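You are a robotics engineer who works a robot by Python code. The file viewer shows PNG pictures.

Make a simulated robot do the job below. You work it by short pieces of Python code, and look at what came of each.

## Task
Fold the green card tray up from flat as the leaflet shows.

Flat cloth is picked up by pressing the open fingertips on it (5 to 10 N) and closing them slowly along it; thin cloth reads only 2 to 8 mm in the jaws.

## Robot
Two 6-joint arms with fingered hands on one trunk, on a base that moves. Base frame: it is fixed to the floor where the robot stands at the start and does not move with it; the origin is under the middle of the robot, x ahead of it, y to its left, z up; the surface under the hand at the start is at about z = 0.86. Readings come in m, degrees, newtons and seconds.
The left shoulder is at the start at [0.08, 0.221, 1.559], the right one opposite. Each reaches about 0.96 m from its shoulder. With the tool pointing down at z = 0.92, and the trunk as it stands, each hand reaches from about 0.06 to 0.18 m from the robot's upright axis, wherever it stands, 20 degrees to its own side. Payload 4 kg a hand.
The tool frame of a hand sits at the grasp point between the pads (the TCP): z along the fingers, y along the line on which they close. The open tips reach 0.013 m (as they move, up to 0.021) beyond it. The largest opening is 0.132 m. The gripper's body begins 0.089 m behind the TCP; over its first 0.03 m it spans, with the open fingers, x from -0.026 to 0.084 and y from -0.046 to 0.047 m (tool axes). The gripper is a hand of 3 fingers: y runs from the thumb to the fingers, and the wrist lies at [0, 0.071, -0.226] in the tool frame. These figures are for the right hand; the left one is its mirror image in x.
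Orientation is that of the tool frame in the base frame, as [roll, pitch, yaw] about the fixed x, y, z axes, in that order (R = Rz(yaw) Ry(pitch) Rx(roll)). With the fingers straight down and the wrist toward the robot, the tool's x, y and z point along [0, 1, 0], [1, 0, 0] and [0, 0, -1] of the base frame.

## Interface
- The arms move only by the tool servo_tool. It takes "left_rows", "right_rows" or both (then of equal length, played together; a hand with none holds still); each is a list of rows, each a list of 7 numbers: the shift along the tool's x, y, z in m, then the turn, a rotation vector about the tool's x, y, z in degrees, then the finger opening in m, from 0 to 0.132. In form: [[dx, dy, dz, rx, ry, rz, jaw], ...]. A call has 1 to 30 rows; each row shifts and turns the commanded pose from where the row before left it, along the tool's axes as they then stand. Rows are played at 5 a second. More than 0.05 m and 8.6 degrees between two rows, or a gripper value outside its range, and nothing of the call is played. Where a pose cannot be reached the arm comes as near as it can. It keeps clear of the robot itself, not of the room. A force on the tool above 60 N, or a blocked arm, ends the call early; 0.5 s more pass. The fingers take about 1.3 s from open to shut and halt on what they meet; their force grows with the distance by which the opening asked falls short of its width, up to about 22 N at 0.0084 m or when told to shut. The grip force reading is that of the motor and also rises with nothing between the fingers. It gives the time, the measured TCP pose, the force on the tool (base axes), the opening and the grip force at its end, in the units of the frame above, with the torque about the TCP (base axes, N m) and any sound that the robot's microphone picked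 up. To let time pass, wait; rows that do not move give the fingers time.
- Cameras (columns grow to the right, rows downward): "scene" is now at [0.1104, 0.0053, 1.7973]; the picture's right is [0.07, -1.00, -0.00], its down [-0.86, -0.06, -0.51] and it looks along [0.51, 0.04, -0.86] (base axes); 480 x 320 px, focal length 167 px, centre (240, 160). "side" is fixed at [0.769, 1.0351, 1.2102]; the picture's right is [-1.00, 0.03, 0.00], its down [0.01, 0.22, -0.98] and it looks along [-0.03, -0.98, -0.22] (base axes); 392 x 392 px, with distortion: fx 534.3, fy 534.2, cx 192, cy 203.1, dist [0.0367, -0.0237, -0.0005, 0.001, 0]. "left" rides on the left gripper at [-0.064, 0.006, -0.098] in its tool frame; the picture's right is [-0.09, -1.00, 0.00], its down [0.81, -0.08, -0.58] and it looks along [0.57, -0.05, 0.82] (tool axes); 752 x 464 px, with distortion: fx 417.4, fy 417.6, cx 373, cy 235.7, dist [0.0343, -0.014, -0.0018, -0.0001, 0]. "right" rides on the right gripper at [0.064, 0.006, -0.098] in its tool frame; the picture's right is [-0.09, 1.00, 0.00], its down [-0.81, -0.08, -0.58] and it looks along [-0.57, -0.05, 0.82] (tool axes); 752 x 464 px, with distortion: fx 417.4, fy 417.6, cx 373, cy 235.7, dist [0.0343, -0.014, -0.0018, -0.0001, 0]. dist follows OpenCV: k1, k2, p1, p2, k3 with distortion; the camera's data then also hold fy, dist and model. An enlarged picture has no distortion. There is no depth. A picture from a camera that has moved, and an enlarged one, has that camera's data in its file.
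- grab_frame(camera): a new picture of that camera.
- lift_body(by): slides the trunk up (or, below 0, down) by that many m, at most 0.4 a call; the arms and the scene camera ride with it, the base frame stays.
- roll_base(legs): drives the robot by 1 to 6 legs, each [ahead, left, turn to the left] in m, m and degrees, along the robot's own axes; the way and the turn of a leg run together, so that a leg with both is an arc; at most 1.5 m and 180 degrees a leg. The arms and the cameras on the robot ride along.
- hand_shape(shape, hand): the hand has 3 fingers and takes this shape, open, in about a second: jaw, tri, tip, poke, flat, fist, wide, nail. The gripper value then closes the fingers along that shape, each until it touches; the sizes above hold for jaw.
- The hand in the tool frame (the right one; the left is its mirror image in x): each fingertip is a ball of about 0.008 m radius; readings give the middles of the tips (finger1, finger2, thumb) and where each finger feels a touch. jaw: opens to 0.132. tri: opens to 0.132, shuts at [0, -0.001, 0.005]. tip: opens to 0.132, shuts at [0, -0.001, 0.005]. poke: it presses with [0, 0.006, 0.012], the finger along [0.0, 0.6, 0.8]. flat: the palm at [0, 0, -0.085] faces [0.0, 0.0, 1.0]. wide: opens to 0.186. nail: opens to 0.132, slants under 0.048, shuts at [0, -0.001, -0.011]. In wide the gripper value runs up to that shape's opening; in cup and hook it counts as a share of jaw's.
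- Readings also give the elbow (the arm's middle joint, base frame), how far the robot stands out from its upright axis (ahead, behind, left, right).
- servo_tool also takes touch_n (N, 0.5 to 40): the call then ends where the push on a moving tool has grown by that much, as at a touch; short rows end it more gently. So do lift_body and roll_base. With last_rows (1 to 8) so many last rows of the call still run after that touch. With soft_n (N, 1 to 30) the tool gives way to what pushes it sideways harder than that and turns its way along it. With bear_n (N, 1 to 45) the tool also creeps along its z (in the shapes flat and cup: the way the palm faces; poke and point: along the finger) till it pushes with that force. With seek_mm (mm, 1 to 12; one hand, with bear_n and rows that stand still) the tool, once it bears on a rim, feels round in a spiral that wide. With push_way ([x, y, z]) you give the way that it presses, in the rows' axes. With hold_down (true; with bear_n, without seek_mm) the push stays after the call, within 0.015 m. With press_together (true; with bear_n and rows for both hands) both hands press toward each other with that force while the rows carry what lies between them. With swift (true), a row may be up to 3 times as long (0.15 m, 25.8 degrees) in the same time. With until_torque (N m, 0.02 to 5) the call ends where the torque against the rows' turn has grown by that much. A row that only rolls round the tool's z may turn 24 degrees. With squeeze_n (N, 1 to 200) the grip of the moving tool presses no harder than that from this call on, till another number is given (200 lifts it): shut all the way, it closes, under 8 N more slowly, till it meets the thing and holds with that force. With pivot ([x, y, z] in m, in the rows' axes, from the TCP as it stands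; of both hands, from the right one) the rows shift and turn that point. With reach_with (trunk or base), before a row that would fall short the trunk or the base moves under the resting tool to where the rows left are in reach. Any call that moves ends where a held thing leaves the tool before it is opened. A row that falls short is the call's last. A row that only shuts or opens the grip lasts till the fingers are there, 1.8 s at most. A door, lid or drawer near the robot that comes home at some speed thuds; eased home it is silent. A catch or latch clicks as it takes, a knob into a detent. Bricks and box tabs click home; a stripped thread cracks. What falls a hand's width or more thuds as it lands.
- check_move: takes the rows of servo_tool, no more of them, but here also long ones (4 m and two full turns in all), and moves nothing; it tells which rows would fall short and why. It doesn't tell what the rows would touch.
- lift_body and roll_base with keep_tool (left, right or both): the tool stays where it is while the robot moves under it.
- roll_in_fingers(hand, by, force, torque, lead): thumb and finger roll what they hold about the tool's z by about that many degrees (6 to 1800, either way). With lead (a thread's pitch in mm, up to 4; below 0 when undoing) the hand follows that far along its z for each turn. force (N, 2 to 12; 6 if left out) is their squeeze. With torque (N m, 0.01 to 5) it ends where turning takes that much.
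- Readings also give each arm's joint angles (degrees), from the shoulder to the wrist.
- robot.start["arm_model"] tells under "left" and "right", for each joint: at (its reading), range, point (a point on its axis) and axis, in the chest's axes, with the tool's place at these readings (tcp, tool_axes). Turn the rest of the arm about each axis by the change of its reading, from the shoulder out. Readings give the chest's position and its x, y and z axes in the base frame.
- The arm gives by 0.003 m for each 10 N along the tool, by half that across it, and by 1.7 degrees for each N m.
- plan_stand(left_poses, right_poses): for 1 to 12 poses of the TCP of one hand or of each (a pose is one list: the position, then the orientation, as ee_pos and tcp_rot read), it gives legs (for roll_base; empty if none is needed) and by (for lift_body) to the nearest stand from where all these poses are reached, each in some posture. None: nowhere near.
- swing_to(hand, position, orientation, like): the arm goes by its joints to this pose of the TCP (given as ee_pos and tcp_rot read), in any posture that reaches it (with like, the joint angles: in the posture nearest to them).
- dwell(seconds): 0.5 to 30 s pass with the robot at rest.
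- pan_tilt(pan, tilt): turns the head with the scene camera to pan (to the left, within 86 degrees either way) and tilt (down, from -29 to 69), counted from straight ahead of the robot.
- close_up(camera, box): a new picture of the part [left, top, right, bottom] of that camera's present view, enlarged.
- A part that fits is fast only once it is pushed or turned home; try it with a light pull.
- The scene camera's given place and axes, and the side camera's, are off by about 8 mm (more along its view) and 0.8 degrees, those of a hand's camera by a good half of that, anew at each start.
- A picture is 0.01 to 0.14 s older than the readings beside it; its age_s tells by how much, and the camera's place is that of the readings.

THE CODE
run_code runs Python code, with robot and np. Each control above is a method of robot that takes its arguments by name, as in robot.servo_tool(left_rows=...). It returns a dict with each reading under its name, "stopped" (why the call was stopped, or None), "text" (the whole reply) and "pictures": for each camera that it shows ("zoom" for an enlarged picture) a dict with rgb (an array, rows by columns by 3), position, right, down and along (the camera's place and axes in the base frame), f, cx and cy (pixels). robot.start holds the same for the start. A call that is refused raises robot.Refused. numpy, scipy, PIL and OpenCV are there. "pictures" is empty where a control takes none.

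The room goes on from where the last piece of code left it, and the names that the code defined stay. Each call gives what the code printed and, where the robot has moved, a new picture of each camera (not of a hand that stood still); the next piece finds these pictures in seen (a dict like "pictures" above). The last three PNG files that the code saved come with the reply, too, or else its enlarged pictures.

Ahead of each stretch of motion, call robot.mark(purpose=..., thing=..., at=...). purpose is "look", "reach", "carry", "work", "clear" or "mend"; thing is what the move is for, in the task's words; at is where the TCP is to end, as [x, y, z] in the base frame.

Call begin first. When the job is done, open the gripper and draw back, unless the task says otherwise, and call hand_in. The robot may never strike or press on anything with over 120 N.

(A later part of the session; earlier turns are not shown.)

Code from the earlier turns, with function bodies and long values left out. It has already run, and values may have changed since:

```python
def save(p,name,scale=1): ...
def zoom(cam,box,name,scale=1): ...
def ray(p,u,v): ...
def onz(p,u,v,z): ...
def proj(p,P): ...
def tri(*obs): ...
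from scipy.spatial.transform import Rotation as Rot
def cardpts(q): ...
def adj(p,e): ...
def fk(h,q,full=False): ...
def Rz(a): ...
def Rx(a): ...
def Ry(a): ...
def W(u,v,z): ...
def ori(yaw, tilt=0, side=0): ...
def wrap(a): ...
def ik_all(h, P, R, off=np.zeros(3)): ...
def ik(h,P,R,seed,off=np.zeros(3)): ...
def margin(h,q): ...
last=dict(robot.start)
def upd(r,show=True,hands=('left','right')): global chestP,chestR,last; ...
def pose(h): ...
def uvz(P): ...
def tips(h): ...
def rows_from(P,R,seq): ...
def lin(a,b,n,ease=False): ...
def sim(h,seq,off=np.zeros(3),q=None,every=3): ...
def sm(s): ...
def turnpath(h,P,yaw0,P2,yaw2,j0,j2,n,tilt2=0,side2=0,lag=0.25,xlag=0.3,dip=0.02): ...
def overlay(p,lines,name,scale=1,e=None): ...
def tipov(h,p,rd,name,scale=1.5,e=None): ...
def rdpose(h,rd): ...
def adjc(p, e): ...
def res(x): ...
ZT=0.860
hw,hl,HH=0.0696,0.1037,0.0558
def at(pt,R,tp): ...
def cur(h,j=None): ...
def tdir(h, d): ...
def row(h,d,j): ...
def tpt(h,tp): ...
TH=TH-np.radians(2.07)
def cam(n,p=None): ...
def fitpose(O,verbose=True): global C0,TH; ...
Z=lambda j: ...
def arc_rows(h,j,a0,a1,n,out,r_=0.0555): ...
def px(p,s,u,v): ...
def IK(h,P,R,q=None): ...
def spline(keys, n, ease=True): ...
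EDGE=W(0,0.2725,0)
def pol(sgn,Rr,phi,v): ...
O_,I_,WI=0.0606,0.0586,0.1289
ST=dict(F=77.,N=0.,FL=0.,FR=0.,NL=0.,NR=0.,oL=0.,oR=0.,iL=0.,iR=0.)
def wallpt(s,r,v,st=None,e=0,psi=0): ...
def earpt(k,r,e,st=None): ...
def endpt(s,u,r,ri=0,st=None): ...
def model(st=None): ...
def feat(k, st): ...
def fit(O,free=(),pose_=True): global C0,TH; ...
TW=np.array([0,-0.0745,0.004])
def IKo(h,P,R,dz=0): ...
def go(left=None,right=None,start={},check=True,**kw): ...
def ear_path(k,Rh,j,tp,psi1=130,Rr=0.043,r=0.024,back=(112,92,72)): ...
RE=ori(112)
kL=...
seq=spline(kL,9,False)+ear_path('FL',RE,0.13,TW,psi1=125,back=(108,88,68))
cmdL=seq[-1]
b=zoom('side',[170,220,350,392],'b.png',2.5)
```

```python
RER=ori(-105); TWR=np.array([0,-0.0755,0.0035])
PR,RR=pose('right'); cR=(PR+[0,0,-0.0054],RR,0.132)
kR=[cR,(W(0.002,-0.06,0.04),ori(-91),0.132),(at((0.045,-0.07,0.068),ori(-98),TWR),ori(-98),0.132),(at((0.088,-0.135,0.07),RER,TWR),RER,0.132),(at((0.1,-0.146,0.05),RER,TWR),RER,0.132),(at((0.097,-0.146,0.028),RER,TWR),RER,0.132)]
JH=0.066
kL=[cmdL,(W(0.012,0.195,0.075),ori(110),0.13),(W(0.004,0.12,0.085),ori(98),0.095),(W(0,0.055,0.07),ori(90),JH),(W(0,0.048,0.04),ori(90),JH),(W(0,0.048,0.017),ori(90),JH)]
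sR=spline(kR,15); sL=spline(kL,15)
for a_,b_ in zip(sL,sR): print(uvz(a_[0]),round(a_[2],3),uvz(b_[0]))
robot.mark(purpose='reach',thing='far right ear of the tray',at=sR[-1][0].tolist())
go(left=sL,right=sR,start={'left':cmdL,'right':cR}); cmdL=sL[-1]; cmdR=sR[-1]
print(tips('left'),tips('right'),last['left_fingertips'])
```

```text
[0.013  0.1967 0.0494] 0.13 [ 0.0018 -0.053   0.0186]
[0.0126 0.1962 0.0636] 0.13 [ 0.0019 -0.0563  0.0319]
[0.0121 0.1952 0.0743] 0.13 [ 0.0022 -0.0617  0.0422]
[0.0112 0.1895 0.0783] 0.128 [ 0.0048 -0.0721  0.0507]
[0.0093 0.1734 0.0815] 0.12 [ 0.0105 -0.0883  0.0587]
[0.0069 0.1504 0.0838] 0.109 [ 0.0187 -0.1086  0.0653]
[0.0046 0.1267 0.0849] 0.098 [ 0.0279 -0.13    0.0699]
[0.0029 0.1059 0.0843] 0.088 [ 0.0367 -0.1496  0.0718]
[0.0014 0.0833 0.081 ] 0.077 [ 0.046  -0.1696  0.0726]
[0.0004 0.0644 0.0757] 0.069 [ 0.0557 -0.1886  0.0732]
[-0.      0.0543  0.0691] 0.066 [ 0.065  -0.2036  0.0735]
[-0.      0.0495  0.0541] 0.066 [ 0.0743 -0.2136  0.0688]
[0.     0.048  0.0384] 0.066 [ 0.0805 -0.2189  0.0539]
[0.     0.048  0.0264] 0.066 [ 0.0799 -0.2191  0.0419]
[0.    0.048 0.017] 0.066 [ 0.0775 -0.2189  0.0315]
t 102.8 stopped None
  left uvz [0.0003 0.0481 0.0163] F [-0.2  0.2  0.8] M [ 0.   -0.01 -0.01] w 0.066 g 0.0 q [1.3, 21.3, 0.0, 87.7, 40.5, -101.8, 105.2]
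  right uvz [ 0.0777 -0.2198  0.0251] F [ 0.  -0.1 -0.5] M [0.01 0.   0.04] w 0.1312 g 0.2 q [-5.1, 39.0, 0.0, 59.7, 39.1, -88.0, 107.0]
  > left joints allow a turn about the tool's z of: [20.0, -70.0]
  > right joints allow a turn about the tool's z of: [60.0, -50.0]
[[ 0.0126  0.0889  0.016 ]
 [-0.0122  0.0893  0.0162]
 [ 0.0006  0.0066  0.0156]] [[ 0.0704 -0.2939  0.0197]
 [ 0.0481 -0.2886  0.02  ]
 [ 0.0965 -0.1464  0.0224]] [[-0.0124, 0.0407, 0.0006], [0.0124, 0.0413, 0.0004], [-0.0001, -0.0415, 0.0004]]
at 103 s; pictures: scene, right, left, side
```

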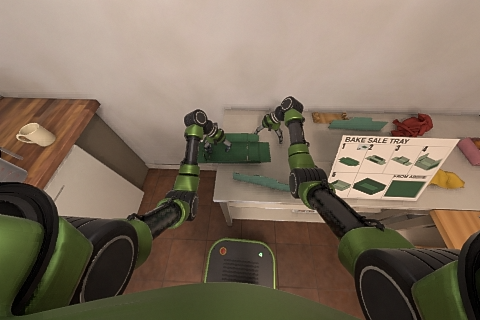

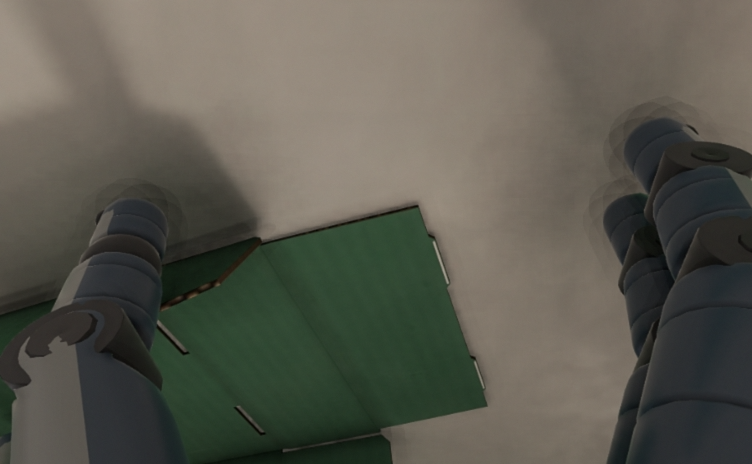

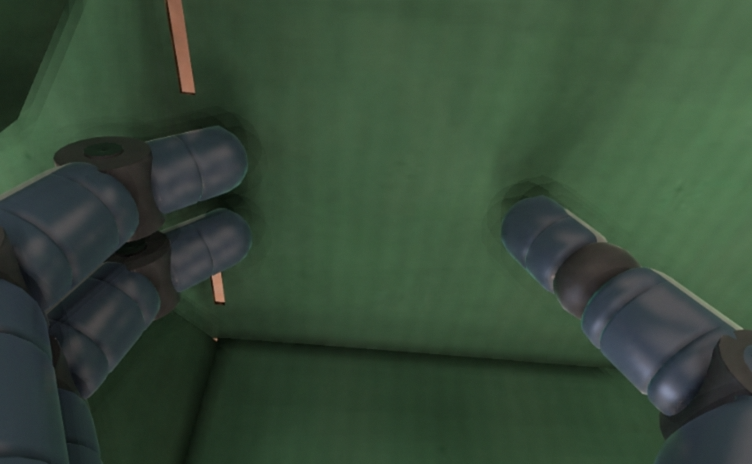

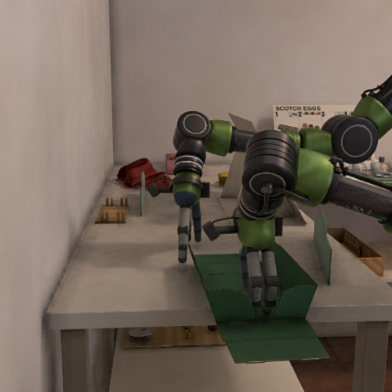

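```python
robot.mark(purpose='work',thing='base of the green card tray',at=W(0,0.048,0.011).tolist())
upd(robot.servo_tool(left_rows=[row('left',(0,0,-0.003),JH)]+[Z(JH)]*4,bear_n=14,hold_down=True))
print(tips('left'))
sn=dict(seen)
b=zoom('side',[170,220,350,392],'b.png',2.5)
a=zoom('scene',[185,115,290,185],'a.png',2)
```

```text
t 103.9 stopped None
  left uvz [-0.0003  0.0465  0.0124] F [-3.6  0.8 16.5] M [ 0.02  0.07 -0.01] w 0.0656 g 0.0 q [1.4, 21.2, 0.0, 86.6, 40.7, -101.0, 104.3]
  right uvz [ 0.0773 -0.22    0.0259] F [-0.7  0.   0.2] M [ 0.01 -0.02  0.  ] w 0.1312 g 0.0 q [-5.1, 39.2, 0.0, 59.2, 39.2, -87.7, 106.9]
  > left_mean force: [-1.58, 0.41, 14.85]
  > left_still pressing with: 14
  > left_touch: [[-0.0102, 0.0412, 0.0099], [0.0132, 0.0415, 0.0098], [0.001, -0.045, 0.0104]]
  > right_mean force: [-0.04, -0.08, -0.09]
  > left joints allow a turn about the tool's z of: [20.0, -70.0]
[[ 0.012   0.0873  0.0119]
 [-0.0128  0.0878  0.012 ]
 [-0.0001  0.005   0.0119]]
at 104 s; pictures: scene, left, side, b.png, a.png
```

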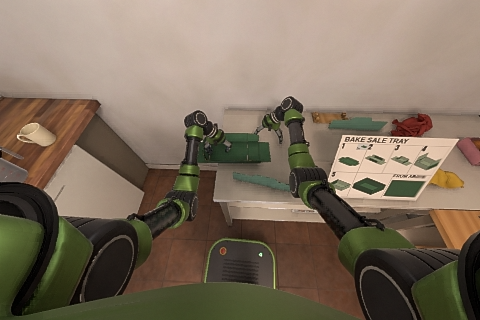

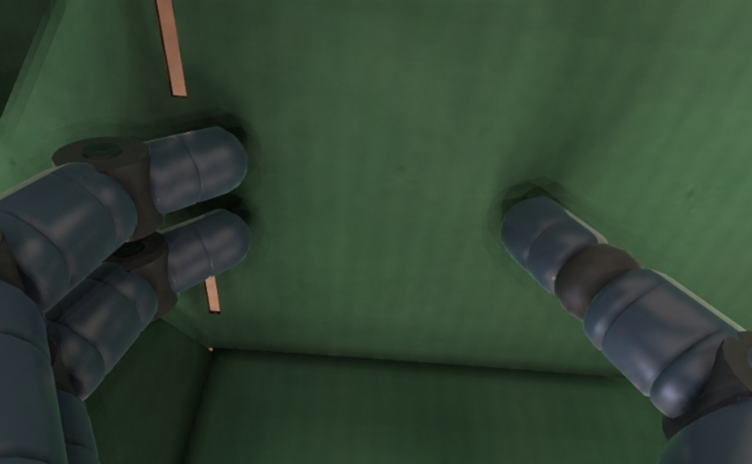

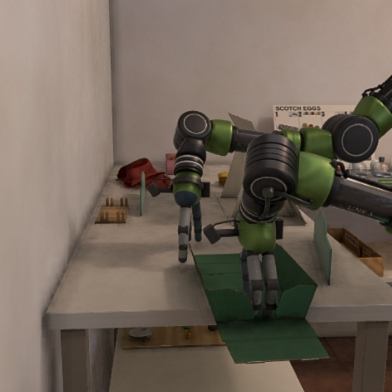

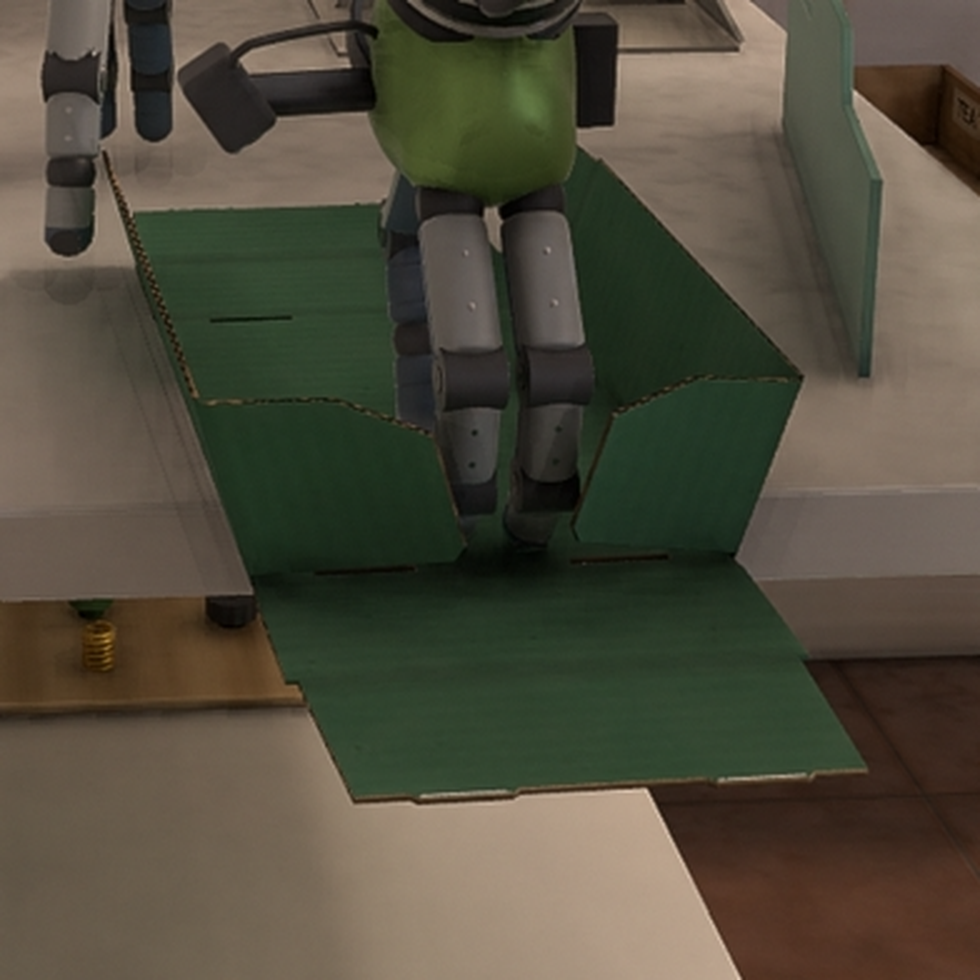

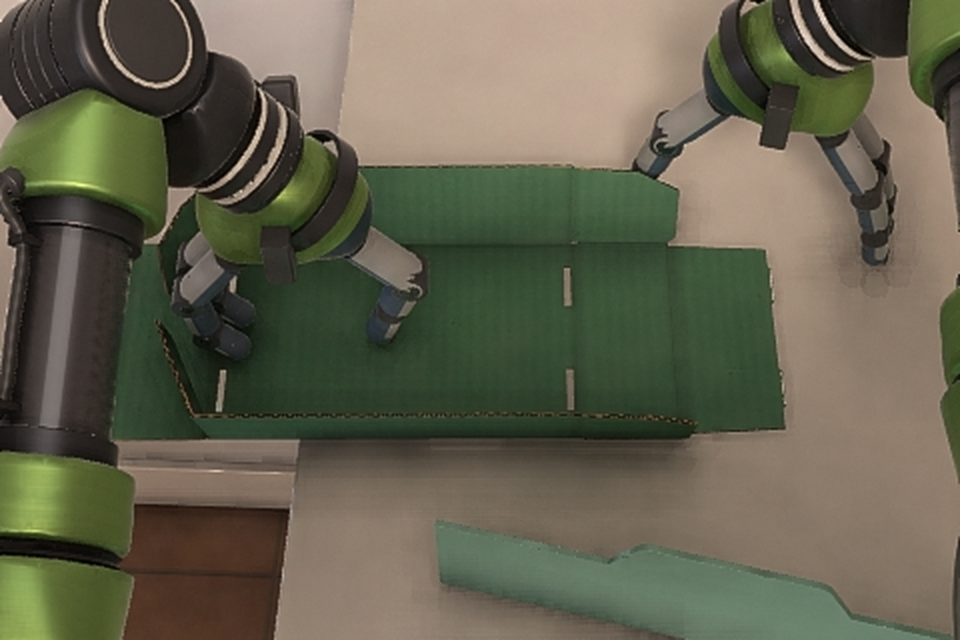

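```python
fit([('side',b,2.5,{'siNL':(571,561),'soNL':(668,556),'soFL':(316,573),'siFL':(415,569),'siFR':(292,317),'soFR':(210,320),'wallFL':(196,399),'wallNL':(803,377),'ecFL':(467,543),'ecNL':(573,528)}),
('scene',a,2,{'baseFR':(574,242),'soFR':(567,268),'siFR':(568,306),'siNR':(570,369),'soNR':(571,410),'tipFR':(765,251),'tipNR':(785,429),'wallFR':(572,165),'wallNL':(194,414)}),
('left',seen['left'],1,{'siFL':(179,96),'soNL':(215,312),'baseNL':(211,349)})],free=('F','N','FL','NL'))
cR=cur('right',0.132)
s1=ear_path('FR',RER,0.132,TWR,psi1=132,back=(112,88,66))
kR=[s1[-1],(at((0.0,-0.155,0.032),RER,TWR),RER,0.132),(at((-0.07,-0.184,0.03),RER,TWR),RER,0.132),(at((-0.096,-0.172,0.028),RER,TWR),RER,0.132),(at((-0.094,-0.148,0.025),RER,TWR),RER,0.132)]
s2=spline(kR,9,False)+ear_path('NR',RER,0.132,TWR,psi1=132,back=(112,88,66))
robot.mark(purpose='work',thing='far right ear of the tray',at=s1[-1][0].tolist())
go(right=s1,start={'right':cR})
robot.mark(purpose='work',thing='near right ear of the tray',at=s2[-1][0].tolist())
if last['stopped'] is None: go(right=s2,start={'right':s1[-1]}); cmdR=s2[-1]
print(tips('right'))
b=zoom('side',[170,220,350,392],'b.png',2.5)
a=zoom('scene',[185,115,290,185],'a.png',2)
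```

```text
[0.6604 0.184  0.    ] 5.18 {'F': np.float64(74.9), 'N': np.float64(73.4), 'FL': np.float64(69.4), 'NL': np.float64(70.1)} res mm [-0.2  0.3  0.2  0.4 -0.7  0.2 -0.3  0.1 -0.4  0.5 -0.2  0.5  0.3  0.9 -0.4  0.9 -1.9 -0.5 -0.4  0.5 -1.9  0.   0.6 -0.6  0.6 -0.4  0.4 -0.6  0.5 -0.2  0.2
 -0.9  0.3  1.1  1.   1.6 -0.8  0.8 -0.4  2.1 -0.8  1.   0.4  0.6]
t 108.2 stopped None
  left uvz [0.0012 0.0507 0.0126] F [-2.  -0.5 13.3] M [-0.04  0.08  0.  ] w 0.0659 g 0.1 q [1.5, 21.2, 0.0, 86.6, 40.7, -101.0, 104.3]
  right uvz [ 0.0212 -0.2025  0.036 ] F [0.5 0.1 0.8] M [ 0.01 -0.01 -0.03] w 0.1311 g 0.1 q [-6.8, 28.5, 0.0, 79.2, 38.0, -92.9, 113.8]
  > left_still pressing with: 14
  > left_touch: [[-0.0095, 0.0425, 0.0102], [0.0133, 0.0413, 0.0102], [0.0008, -0.0468, 0.0094]]
  > right joints allow a turn about the tool's z of: [60.0, -40.0]
t 113.4 stopped None
  left uvz [0.0014 0.0503 0.0129] F [-3.1 -0.1 15.5] M [ 0.04  0.06 -0.03] w 0.0662 g 0.0 q [1.4, 21.4, 0.0, 86.4, 40.6, -101.0, 104.2]
  right uvz [-0.0636 -0.1999  0.0353] F [-0.7 -0.3  0.4] M [ 0.03 -0.01  0.  ] w 0.131 g 0.0 q [-7.3, 15.6, 0.0, 98.8, 38.3, -98.0, 118.3]
  > left_still pressing with: 14
  > left_touch: [[-0.0101, 0.0406, 0.0114], [0.0133, 0.0412, 0.0108], [0.002, -0.0451, 0.0102]]
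  > right joints allow a turn about the tool's z of: [50.0, -30.0]
[[-0.0715 -0.274   0.0304]
 [-0.0937 -0.2685  0.0302]
 [-0.0441 -0.1268  0.0324]]
at 113 s; pictures: scene, right, side, b.png, a.png
```

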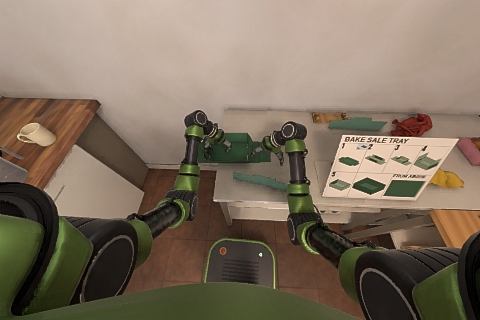

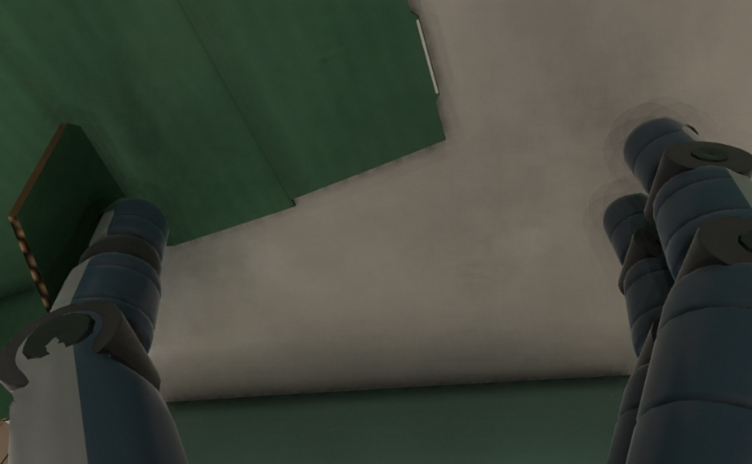

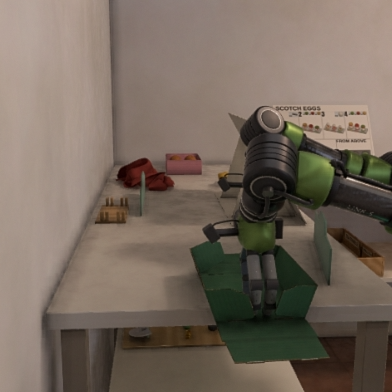

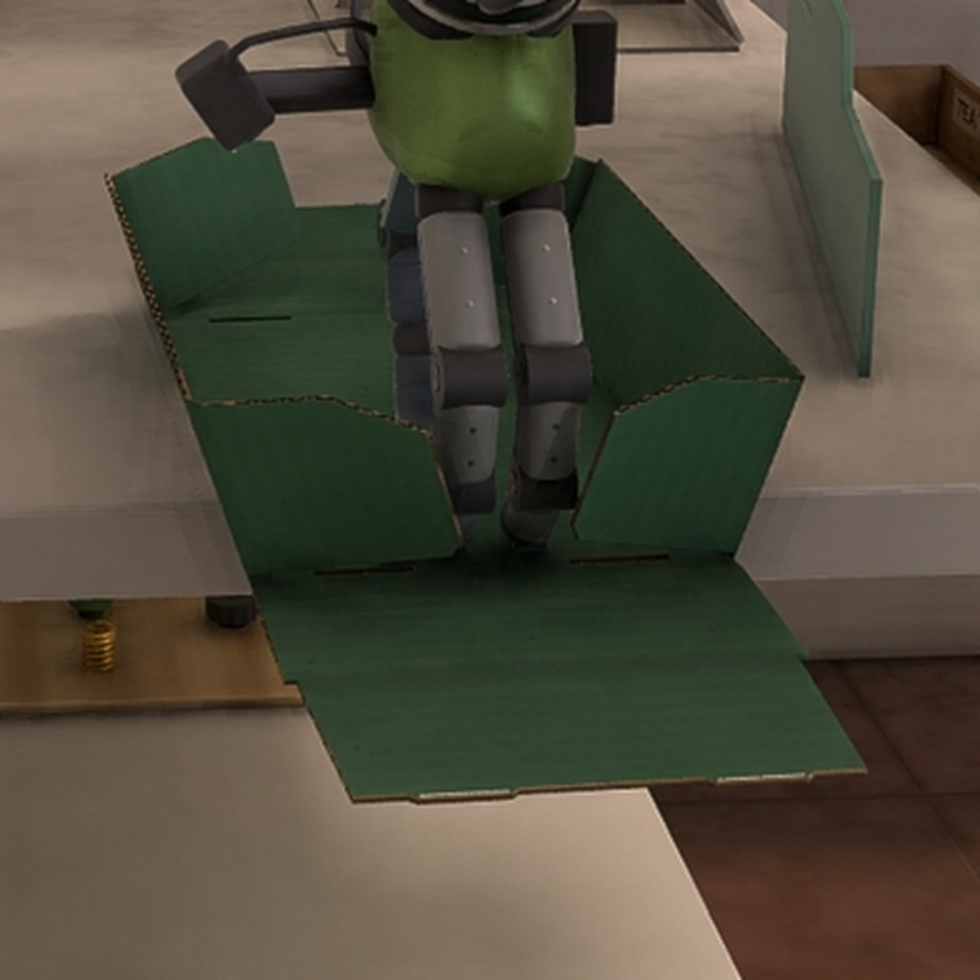

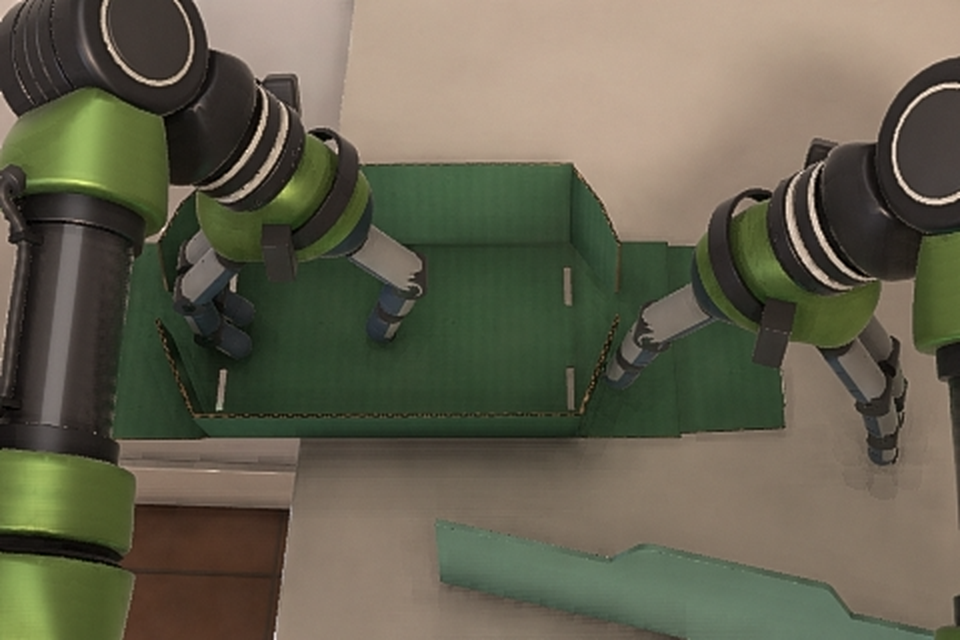

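```python
def rock(h,a0,a1,n,j,piv):
    # rows that turn the hand about the u axis through piv (world), from its present pose
    P,R=pose(h); ax=Rz(np.degrees(TH))@np.array([1.,0,0]); out=[]
    for i in range(1,n+1):
        Q=Rot.from_rotvec(ax*np.radians((a1-a0)*sm(i/n))).as_matrix()
        out.append((piv+Q@(P-piv),Q@R,j))
    return out
ve=uvz(EDGE)[1]; print('edge v',ve)
FMR=np.array([0,0.032,-0.0098])
def SZ(sv,s,z,u=0.0): return (u,sv*(hl+s),z)
robot.mark(purpose='reach',thing='right end wall of the tray',at=at(SZ(-1,0.135,0.013),ori(-90,22),FMR).tolist())
upd(robot.hand_shape(shape='nail',hand='right'),show=False)
R22=ori(-90,22)
kR=[cur('right',0.132),(W(-0.045,-0.215,0.048),ori(-101,5),0.11),(at(SZ(-1,0.142,0.03,-0.008),ori(-92,19),FMR),ori(-92,19),0.055),(at(SZ(-1,0.137,0.0135),R22,FMR),R22,0.048)]
sR=spline(kR,11)
sL=[cur('left',JH)]*5+rock('left',0,-4.5,6,JH,W(0,ve,0))
go(left=sL,right=sR); cmdR=sR[-1]
print(tips('left'),tips('right'),last['right_fingertips'])
b=zoom('side',[170,220,350,392],'b.png',2.5)
```

```text
edge v 0.050988361396895616
t 117.1 stopped None
  left uvz [0.001  0.0528 0.013 ] F [-1.9 -0.4 12.4] M [0.   0.11 0.01] w 0.066 g 0.2 q [3.6, 21.1, 0.0, 85.9, 45.4, -100.8, 103.0]
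  right uvz [ 0.0019 -0.2092  0.017 ] F [0.5 0.1 0.4] M [ 0.    0.   -0.01] w 0.0408 g 0.0 q [2.4, 28.1, 0.0, 69.7, 62.7, -100.3, 93.5]
  > left_touch: [[-0.0088, 0.0399, 0.0112], [0.0124, 0.0404, 0.0108], [0.0017, -0.046, 0.0095]]
  > left joints allow a turn about the tool's z of: [20.0, -70.0]
  > right joints allow a turn about the tool's z of: [70.0, -20.0]
[[ 0.0126  0.0927  0.0084]
 [-0.0115  0.0939  0.0094]
 [ 0.0005  0.0096  0.0166]] [[ 0.0134 -0.2395  0.0171]
 [-0.0103 -0.2394  0.0178]
 [ 0.0018 -0.1883  0.039 ]] [[0.0116, 0.028, -0.0115], [-0.0121, 0.0278, -0.012], [-0.0002, -0.0276, -0.0126]]
at 117 s; pictures: scene, right, left, side, b.png
```

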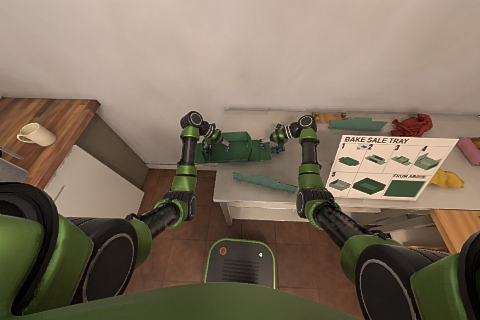

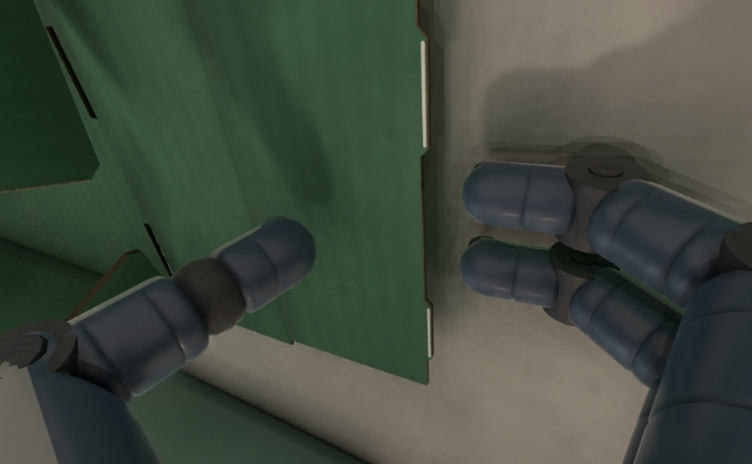

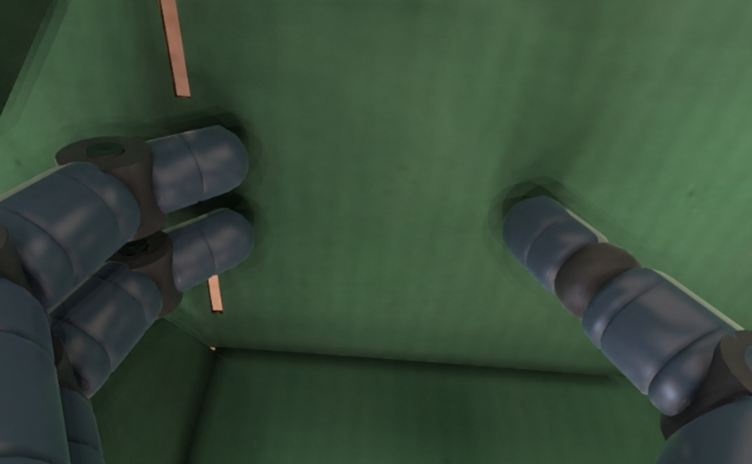

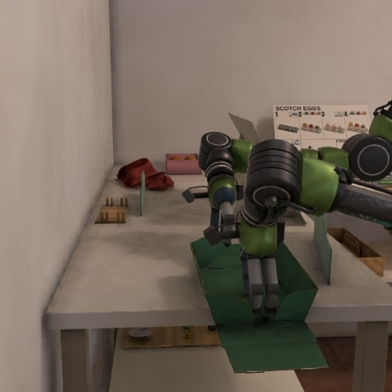

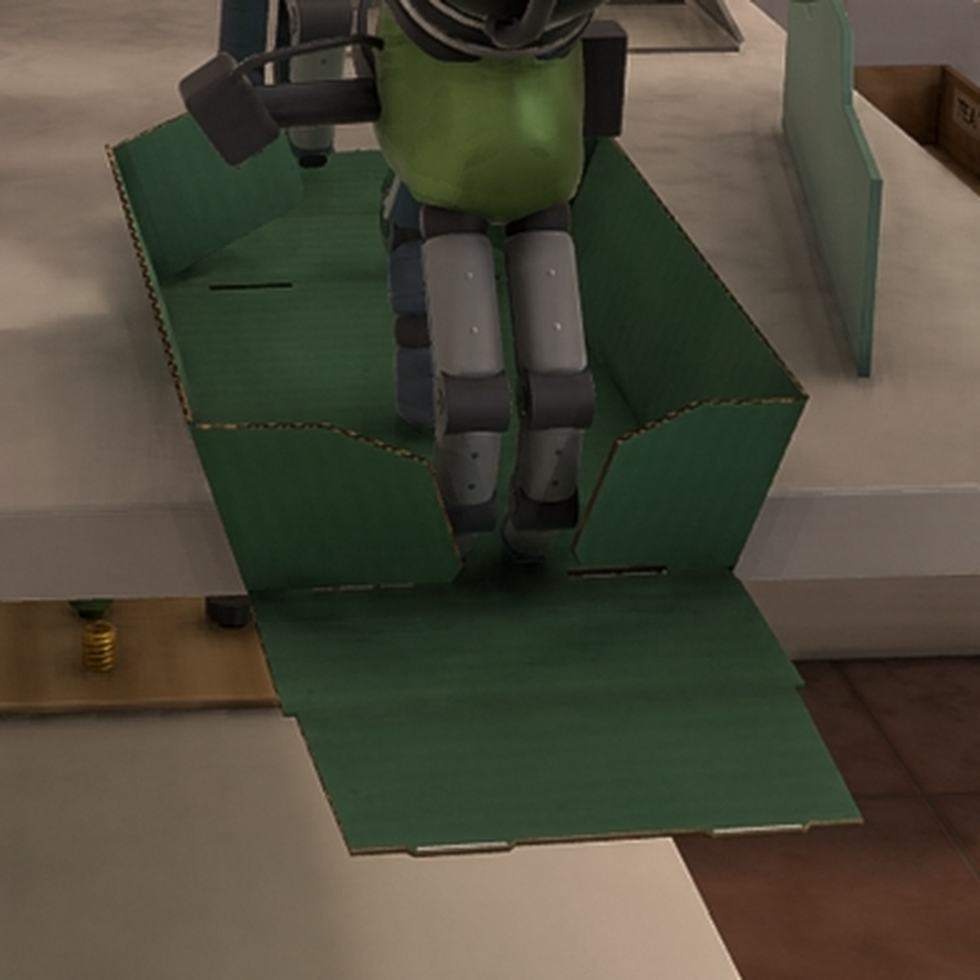

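```python
cR=cur('right',0.048)
pts=[(0.132,0.014),(0.125,0.0125),(0.117,0.0125),(0.109,0.013),(0.103,0.0145),(0.099,0.016),(0.096,0.018),(0.094,0.020),(0.092,0.022),(0.091,0.024)]
sR=[(at(SZ(-1,s,z),R22,FMR),R22,0.048) for s,z in pts]
sL=[cur('left',JH)]*4+rock('left',0,5.0,6,JH,W(0,ve,0))
robot.mark(purpose='work',thing='right end wall of the tray',at=sR[-1][0].tolist())
go(left=sL,right=sR); cmdR=sR[-1]
upd(robot.servo_tool(left_rows=[Z(JH)]*3,bear_n=16,hold_down=True))
print(tips('left'),tips('right'),last['right_fingertips'])
a=zoom('scene',[205,115,300,180],'a.png',2)
```

```text
t 119.9 stopped None
  left uvz [0.0012 0.0498 0.012 ] F [-2.3 -0.7 13.8] M [-0.16  0.09  0.02] w 0.0663 g 0.0 q [1.3, 21.4, 0.0, 86.6, 40.5, -101.0, 104.3]
  right uvz [-0.0025 -0.1611  0.0264] F [-0.8 -1.2 -0.1] M [0.01 0.   0.01] w 0.0484 g 0.0 q [-2.6, 26.6, 0.0, 73.6, 62.6, -96.8, 97.6]
  > left_touch: [-, [0.0133, 0.0418, 0.0113], [0.0018, -0.0444, 0.0097]]
  > right_touch: [-, [-0.0107, 0.0269, -0.015], -]
  > left joints allow a turn about the tool's z of: [20.0, -70.0]
  > right joints allow a turn about the tool's z of: [70.0, -30.0]
t 120.7 stopped None
  left uvz [0.0018 0.051  0.0125] F [-2.6  1.1 16.3] M [-0.23  0.12  0.05] w 0.0658 g 0.0 q [1.4, 21.4, 0.0, 86.4, 40.6, -101.0, 104.1]
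  right uvz [-0.0027 -0.161   0.0264] F [-0.4 -0.2 -0.4] M [ 0.03 -0.01  0.  ] w 0.0485 g 0.0 q [-2.6, 26.6, 0.0, 73.5, 62.6, -96.8, 97.5]
  > left_mean force: [-2.5, 0.59, 14.41]
  > left_still pressing with: 16
  > left_touch: [-, [0.0128, 0.0414, 0.0098], [0.0028, -0.0464, 0.0096]]
  > right_mean force: [-0.23, -0.2, -0.7]
  > right_touch: [-, [-0.0111, 0.0269, -0.0163], -]
  > left joints allow a turn about the tool's z of: [20.0, -70.0]
[[ 0.0146  0.0914  0.0112]
 [-0.0108  0.0917  0.0114]
 [ 0.0022  0.0093  0.0128]] [[ 0.01   -0.1946  0.0235]
 [-0.0153 -0.1952  0.0241]
 [-0.0035 -0.1345  0.0501]] [[0.0127, 0.0323, -0.0098], [-0.0125, 0.0326, -0.0108], [-0.0007, -0.0334, -0.0121]]
at 121 s; pictures: scene, right, left, side, a.png
```

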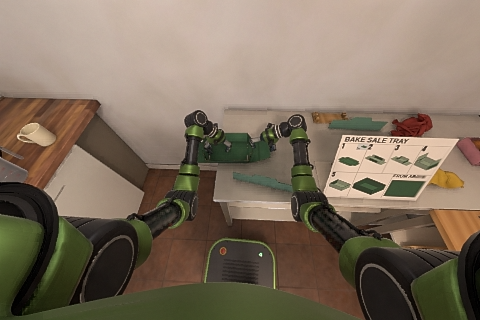

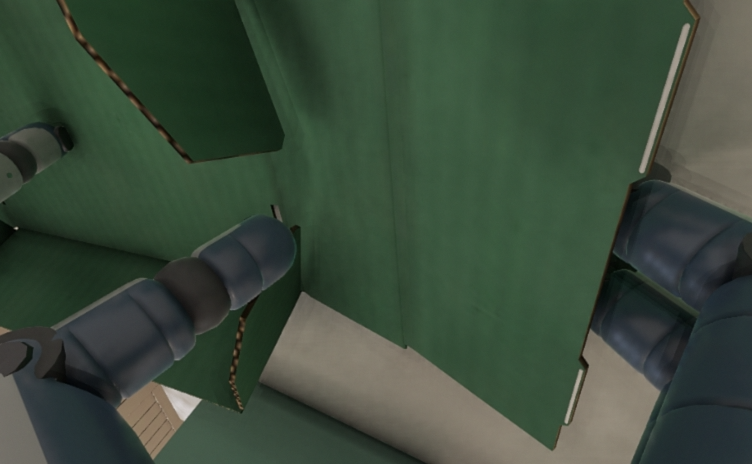

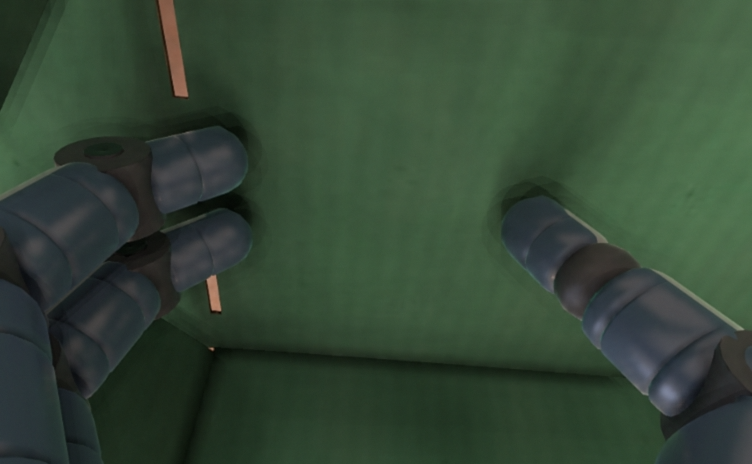

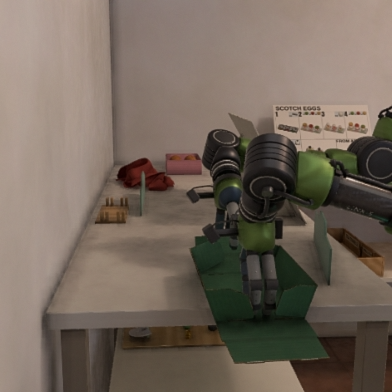

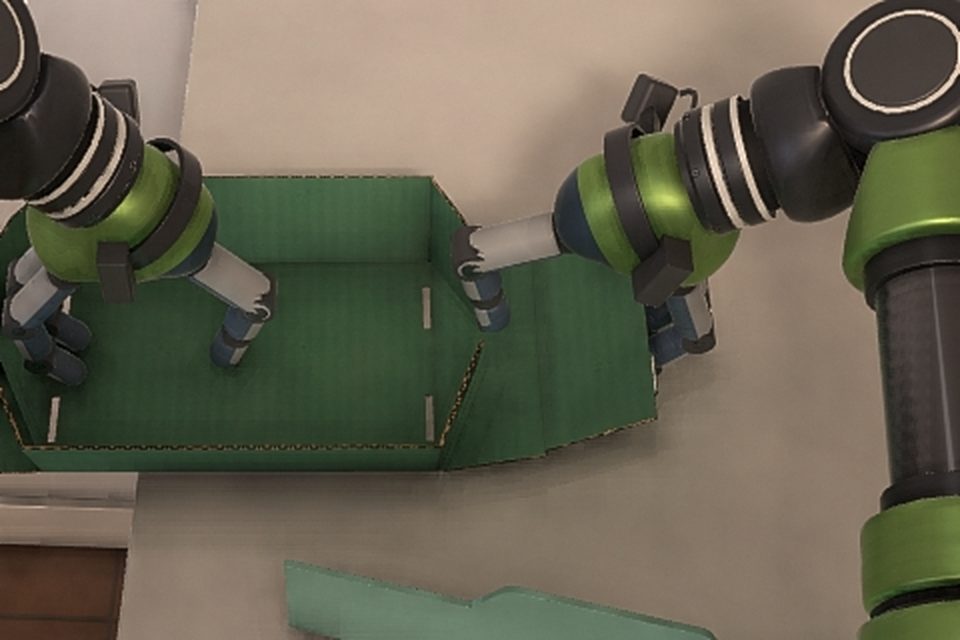

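```python
def endarc(sv,Rr,ph): return SZ(sv,0.003+Rr*np.cos(np.radians(ph)),0.001+Rr*np.sin(np.radians(ph)),0.001)
sR=[]
for ph in np.linspace(19,91,14):
    Rr=np.interp(ph,[15,60],[0.091,0.085]); R_=ori(-90,np.interp(ph,[20,90],[22,25]))
    sR.append((at(endarc(-1,Rr,ph),R_,FMR),R_,0.048))
sR+=[sR[-1]]*3
robot.mark(purpose='work',thing='right end wall of the tray',at=sR[-1][0].tolist())
go(right=sR,start={'right':cmdR}); cmdR=sR[-1]
print(tips('right'))
a=zoom('scene',[215,115,290,175],'a.png',2)
b=zoom('side',[170,200,350,380],'b.png',2.5)
```

```text
t 124.7 stopped None
  left uvz [0.002  0.051  0.0126] F [-3.4  0.9 16.8] M [-0.21  0.09 -0.03] w 0.0663 g 0.0 q [1.4, 21.4, 0.0, 86.3, 40.6, -101.0, 104.1]
  right uvz [-0.002  -0.0703  0.0922] F [-0.2 -2.3  0.7] M [0.   0.01 0.01] w 0.0485 g 0.1 q [-11.0, 28.2, 0.0, 80.7, 64.2, -92.7, 109.1]
  > left_mean force: [-3.31, 0.79, 16.92]
  > left_still pressing with: 16
  > left_touch: [[-0.0071, 0.0407, 0.0111], [0.0135, 0.0409, 0.0097], [0.0021, -0.0468, 0.0104]]
  > right_mean force: [0.26, -1.13, 0.07]
  > right_touch: [[0.011, 0.0289, -0.0029], [-0.0125, 0.0272, -0.0021], -]
  > right joints allow a turn about the tool's z of: [60.0, -40.0]
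[[ 0.0107 -0.1038  0.0877]
 [-0.0145 -0.1045  0.0883]
 [-0.0029 -0.0451  0.1171]]
at 125 s; pictures: scene, right, side, a.png, b.png
```

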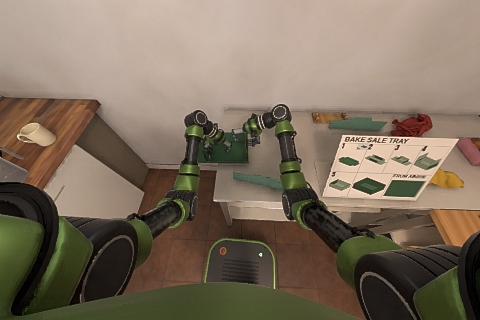

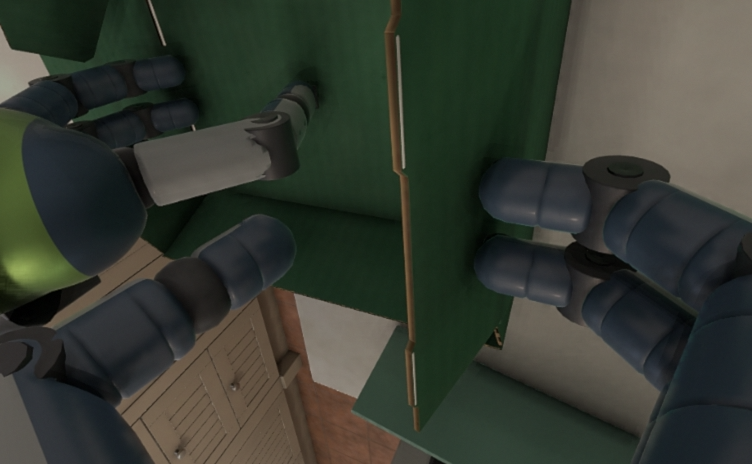

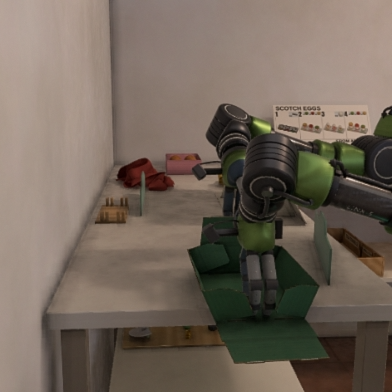

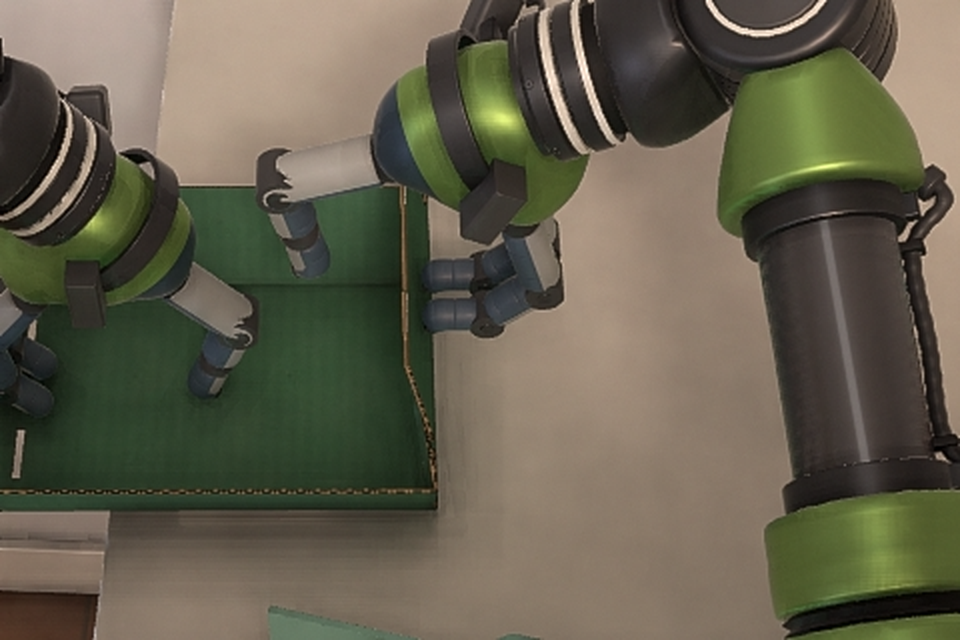

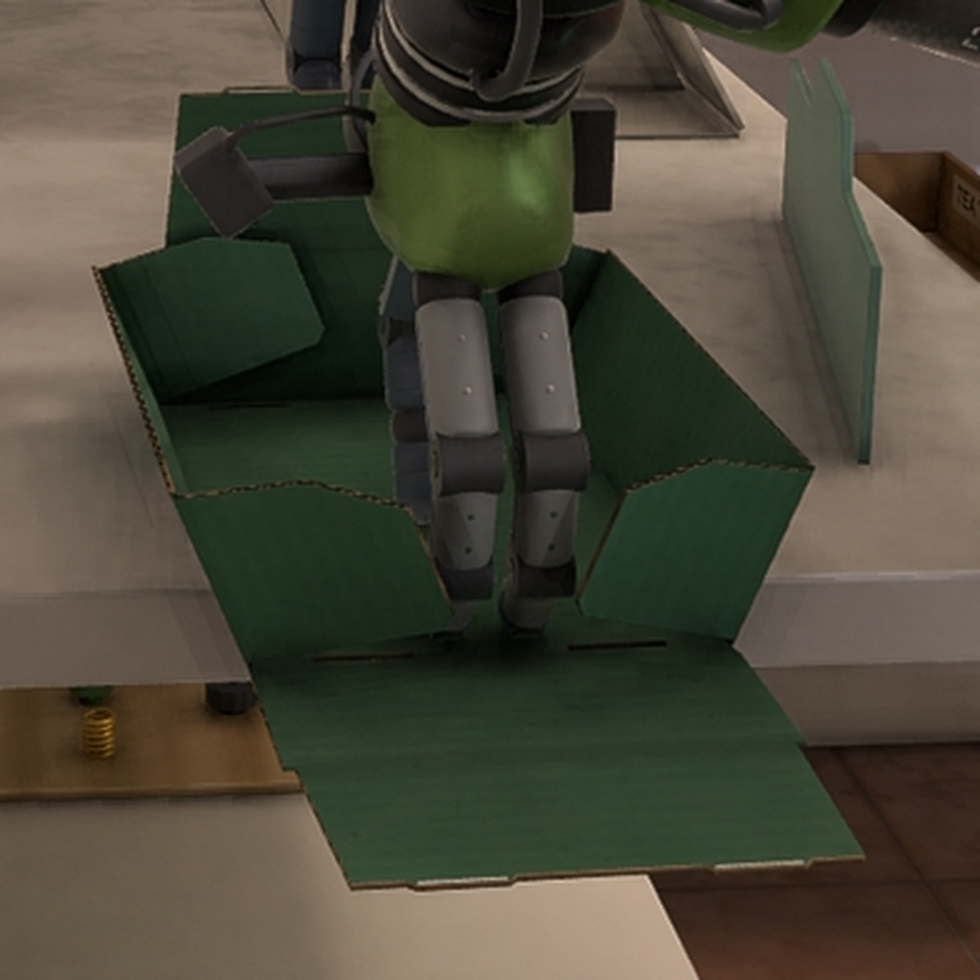

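```python
ST.update(oR=85,iR=25,FR=88,NR=88)
fit([('side',b,2.5,{'wallFR':(93,268),'wallNR':(609,251),'wallFL':(171,492),'wallNL':(814,467),'tipFR':(180,94),'eaFR':(290,244),'ecFR':(325,330),'siNL':(568,648),'soNL':(666,644),'soFL':(313,660),'siFL':(413,655)}),
('scene',a,2,{'tipNR':(406,367),'wallNR':(437,490)}),('right',seen['right'],1,{'tipNR':(417,431)})],free=('F','N','FR','oR','iR'))
for k in('FR',): print(earpt(k,0.0535,0.037),endpt('R',0,O_),endpt('R',0,O_,I_))
d=zoom('right',[400,280,560,440],'d.png',1.3)
overlay(cam('side',b),model(),'b.png',2.5)
e=zoom('side',[180,205,245,280],'e.png',2.5)
```

```text
[0.6599 0.1836 0.    ] 4.72 {'F': np.float64(68.1), 'N': np.float64(70.7), 'FR': np.float64(93.1), 'oR': np.float64(87.3), 'iR': np.float64(21.3)} res mm [ 1.9 -0.1  0.3  0.   0.5  1.  -1.3  0.8  0.4  0.2 -2.   0.8 -2.2  0.7  0.3  0.2  0.5  0.1 -0.3 -0.2 -0.1  0.   0.2  1.2  0.5  0.7 -0.4  0.8]
[ 0.0552 -0.1017  0.0644] [ 0.     -0.1065  0.0615] [ 0.     -0.0877  0.117 ]
at 125 s; pictures: d.png, b.png, e.png
```

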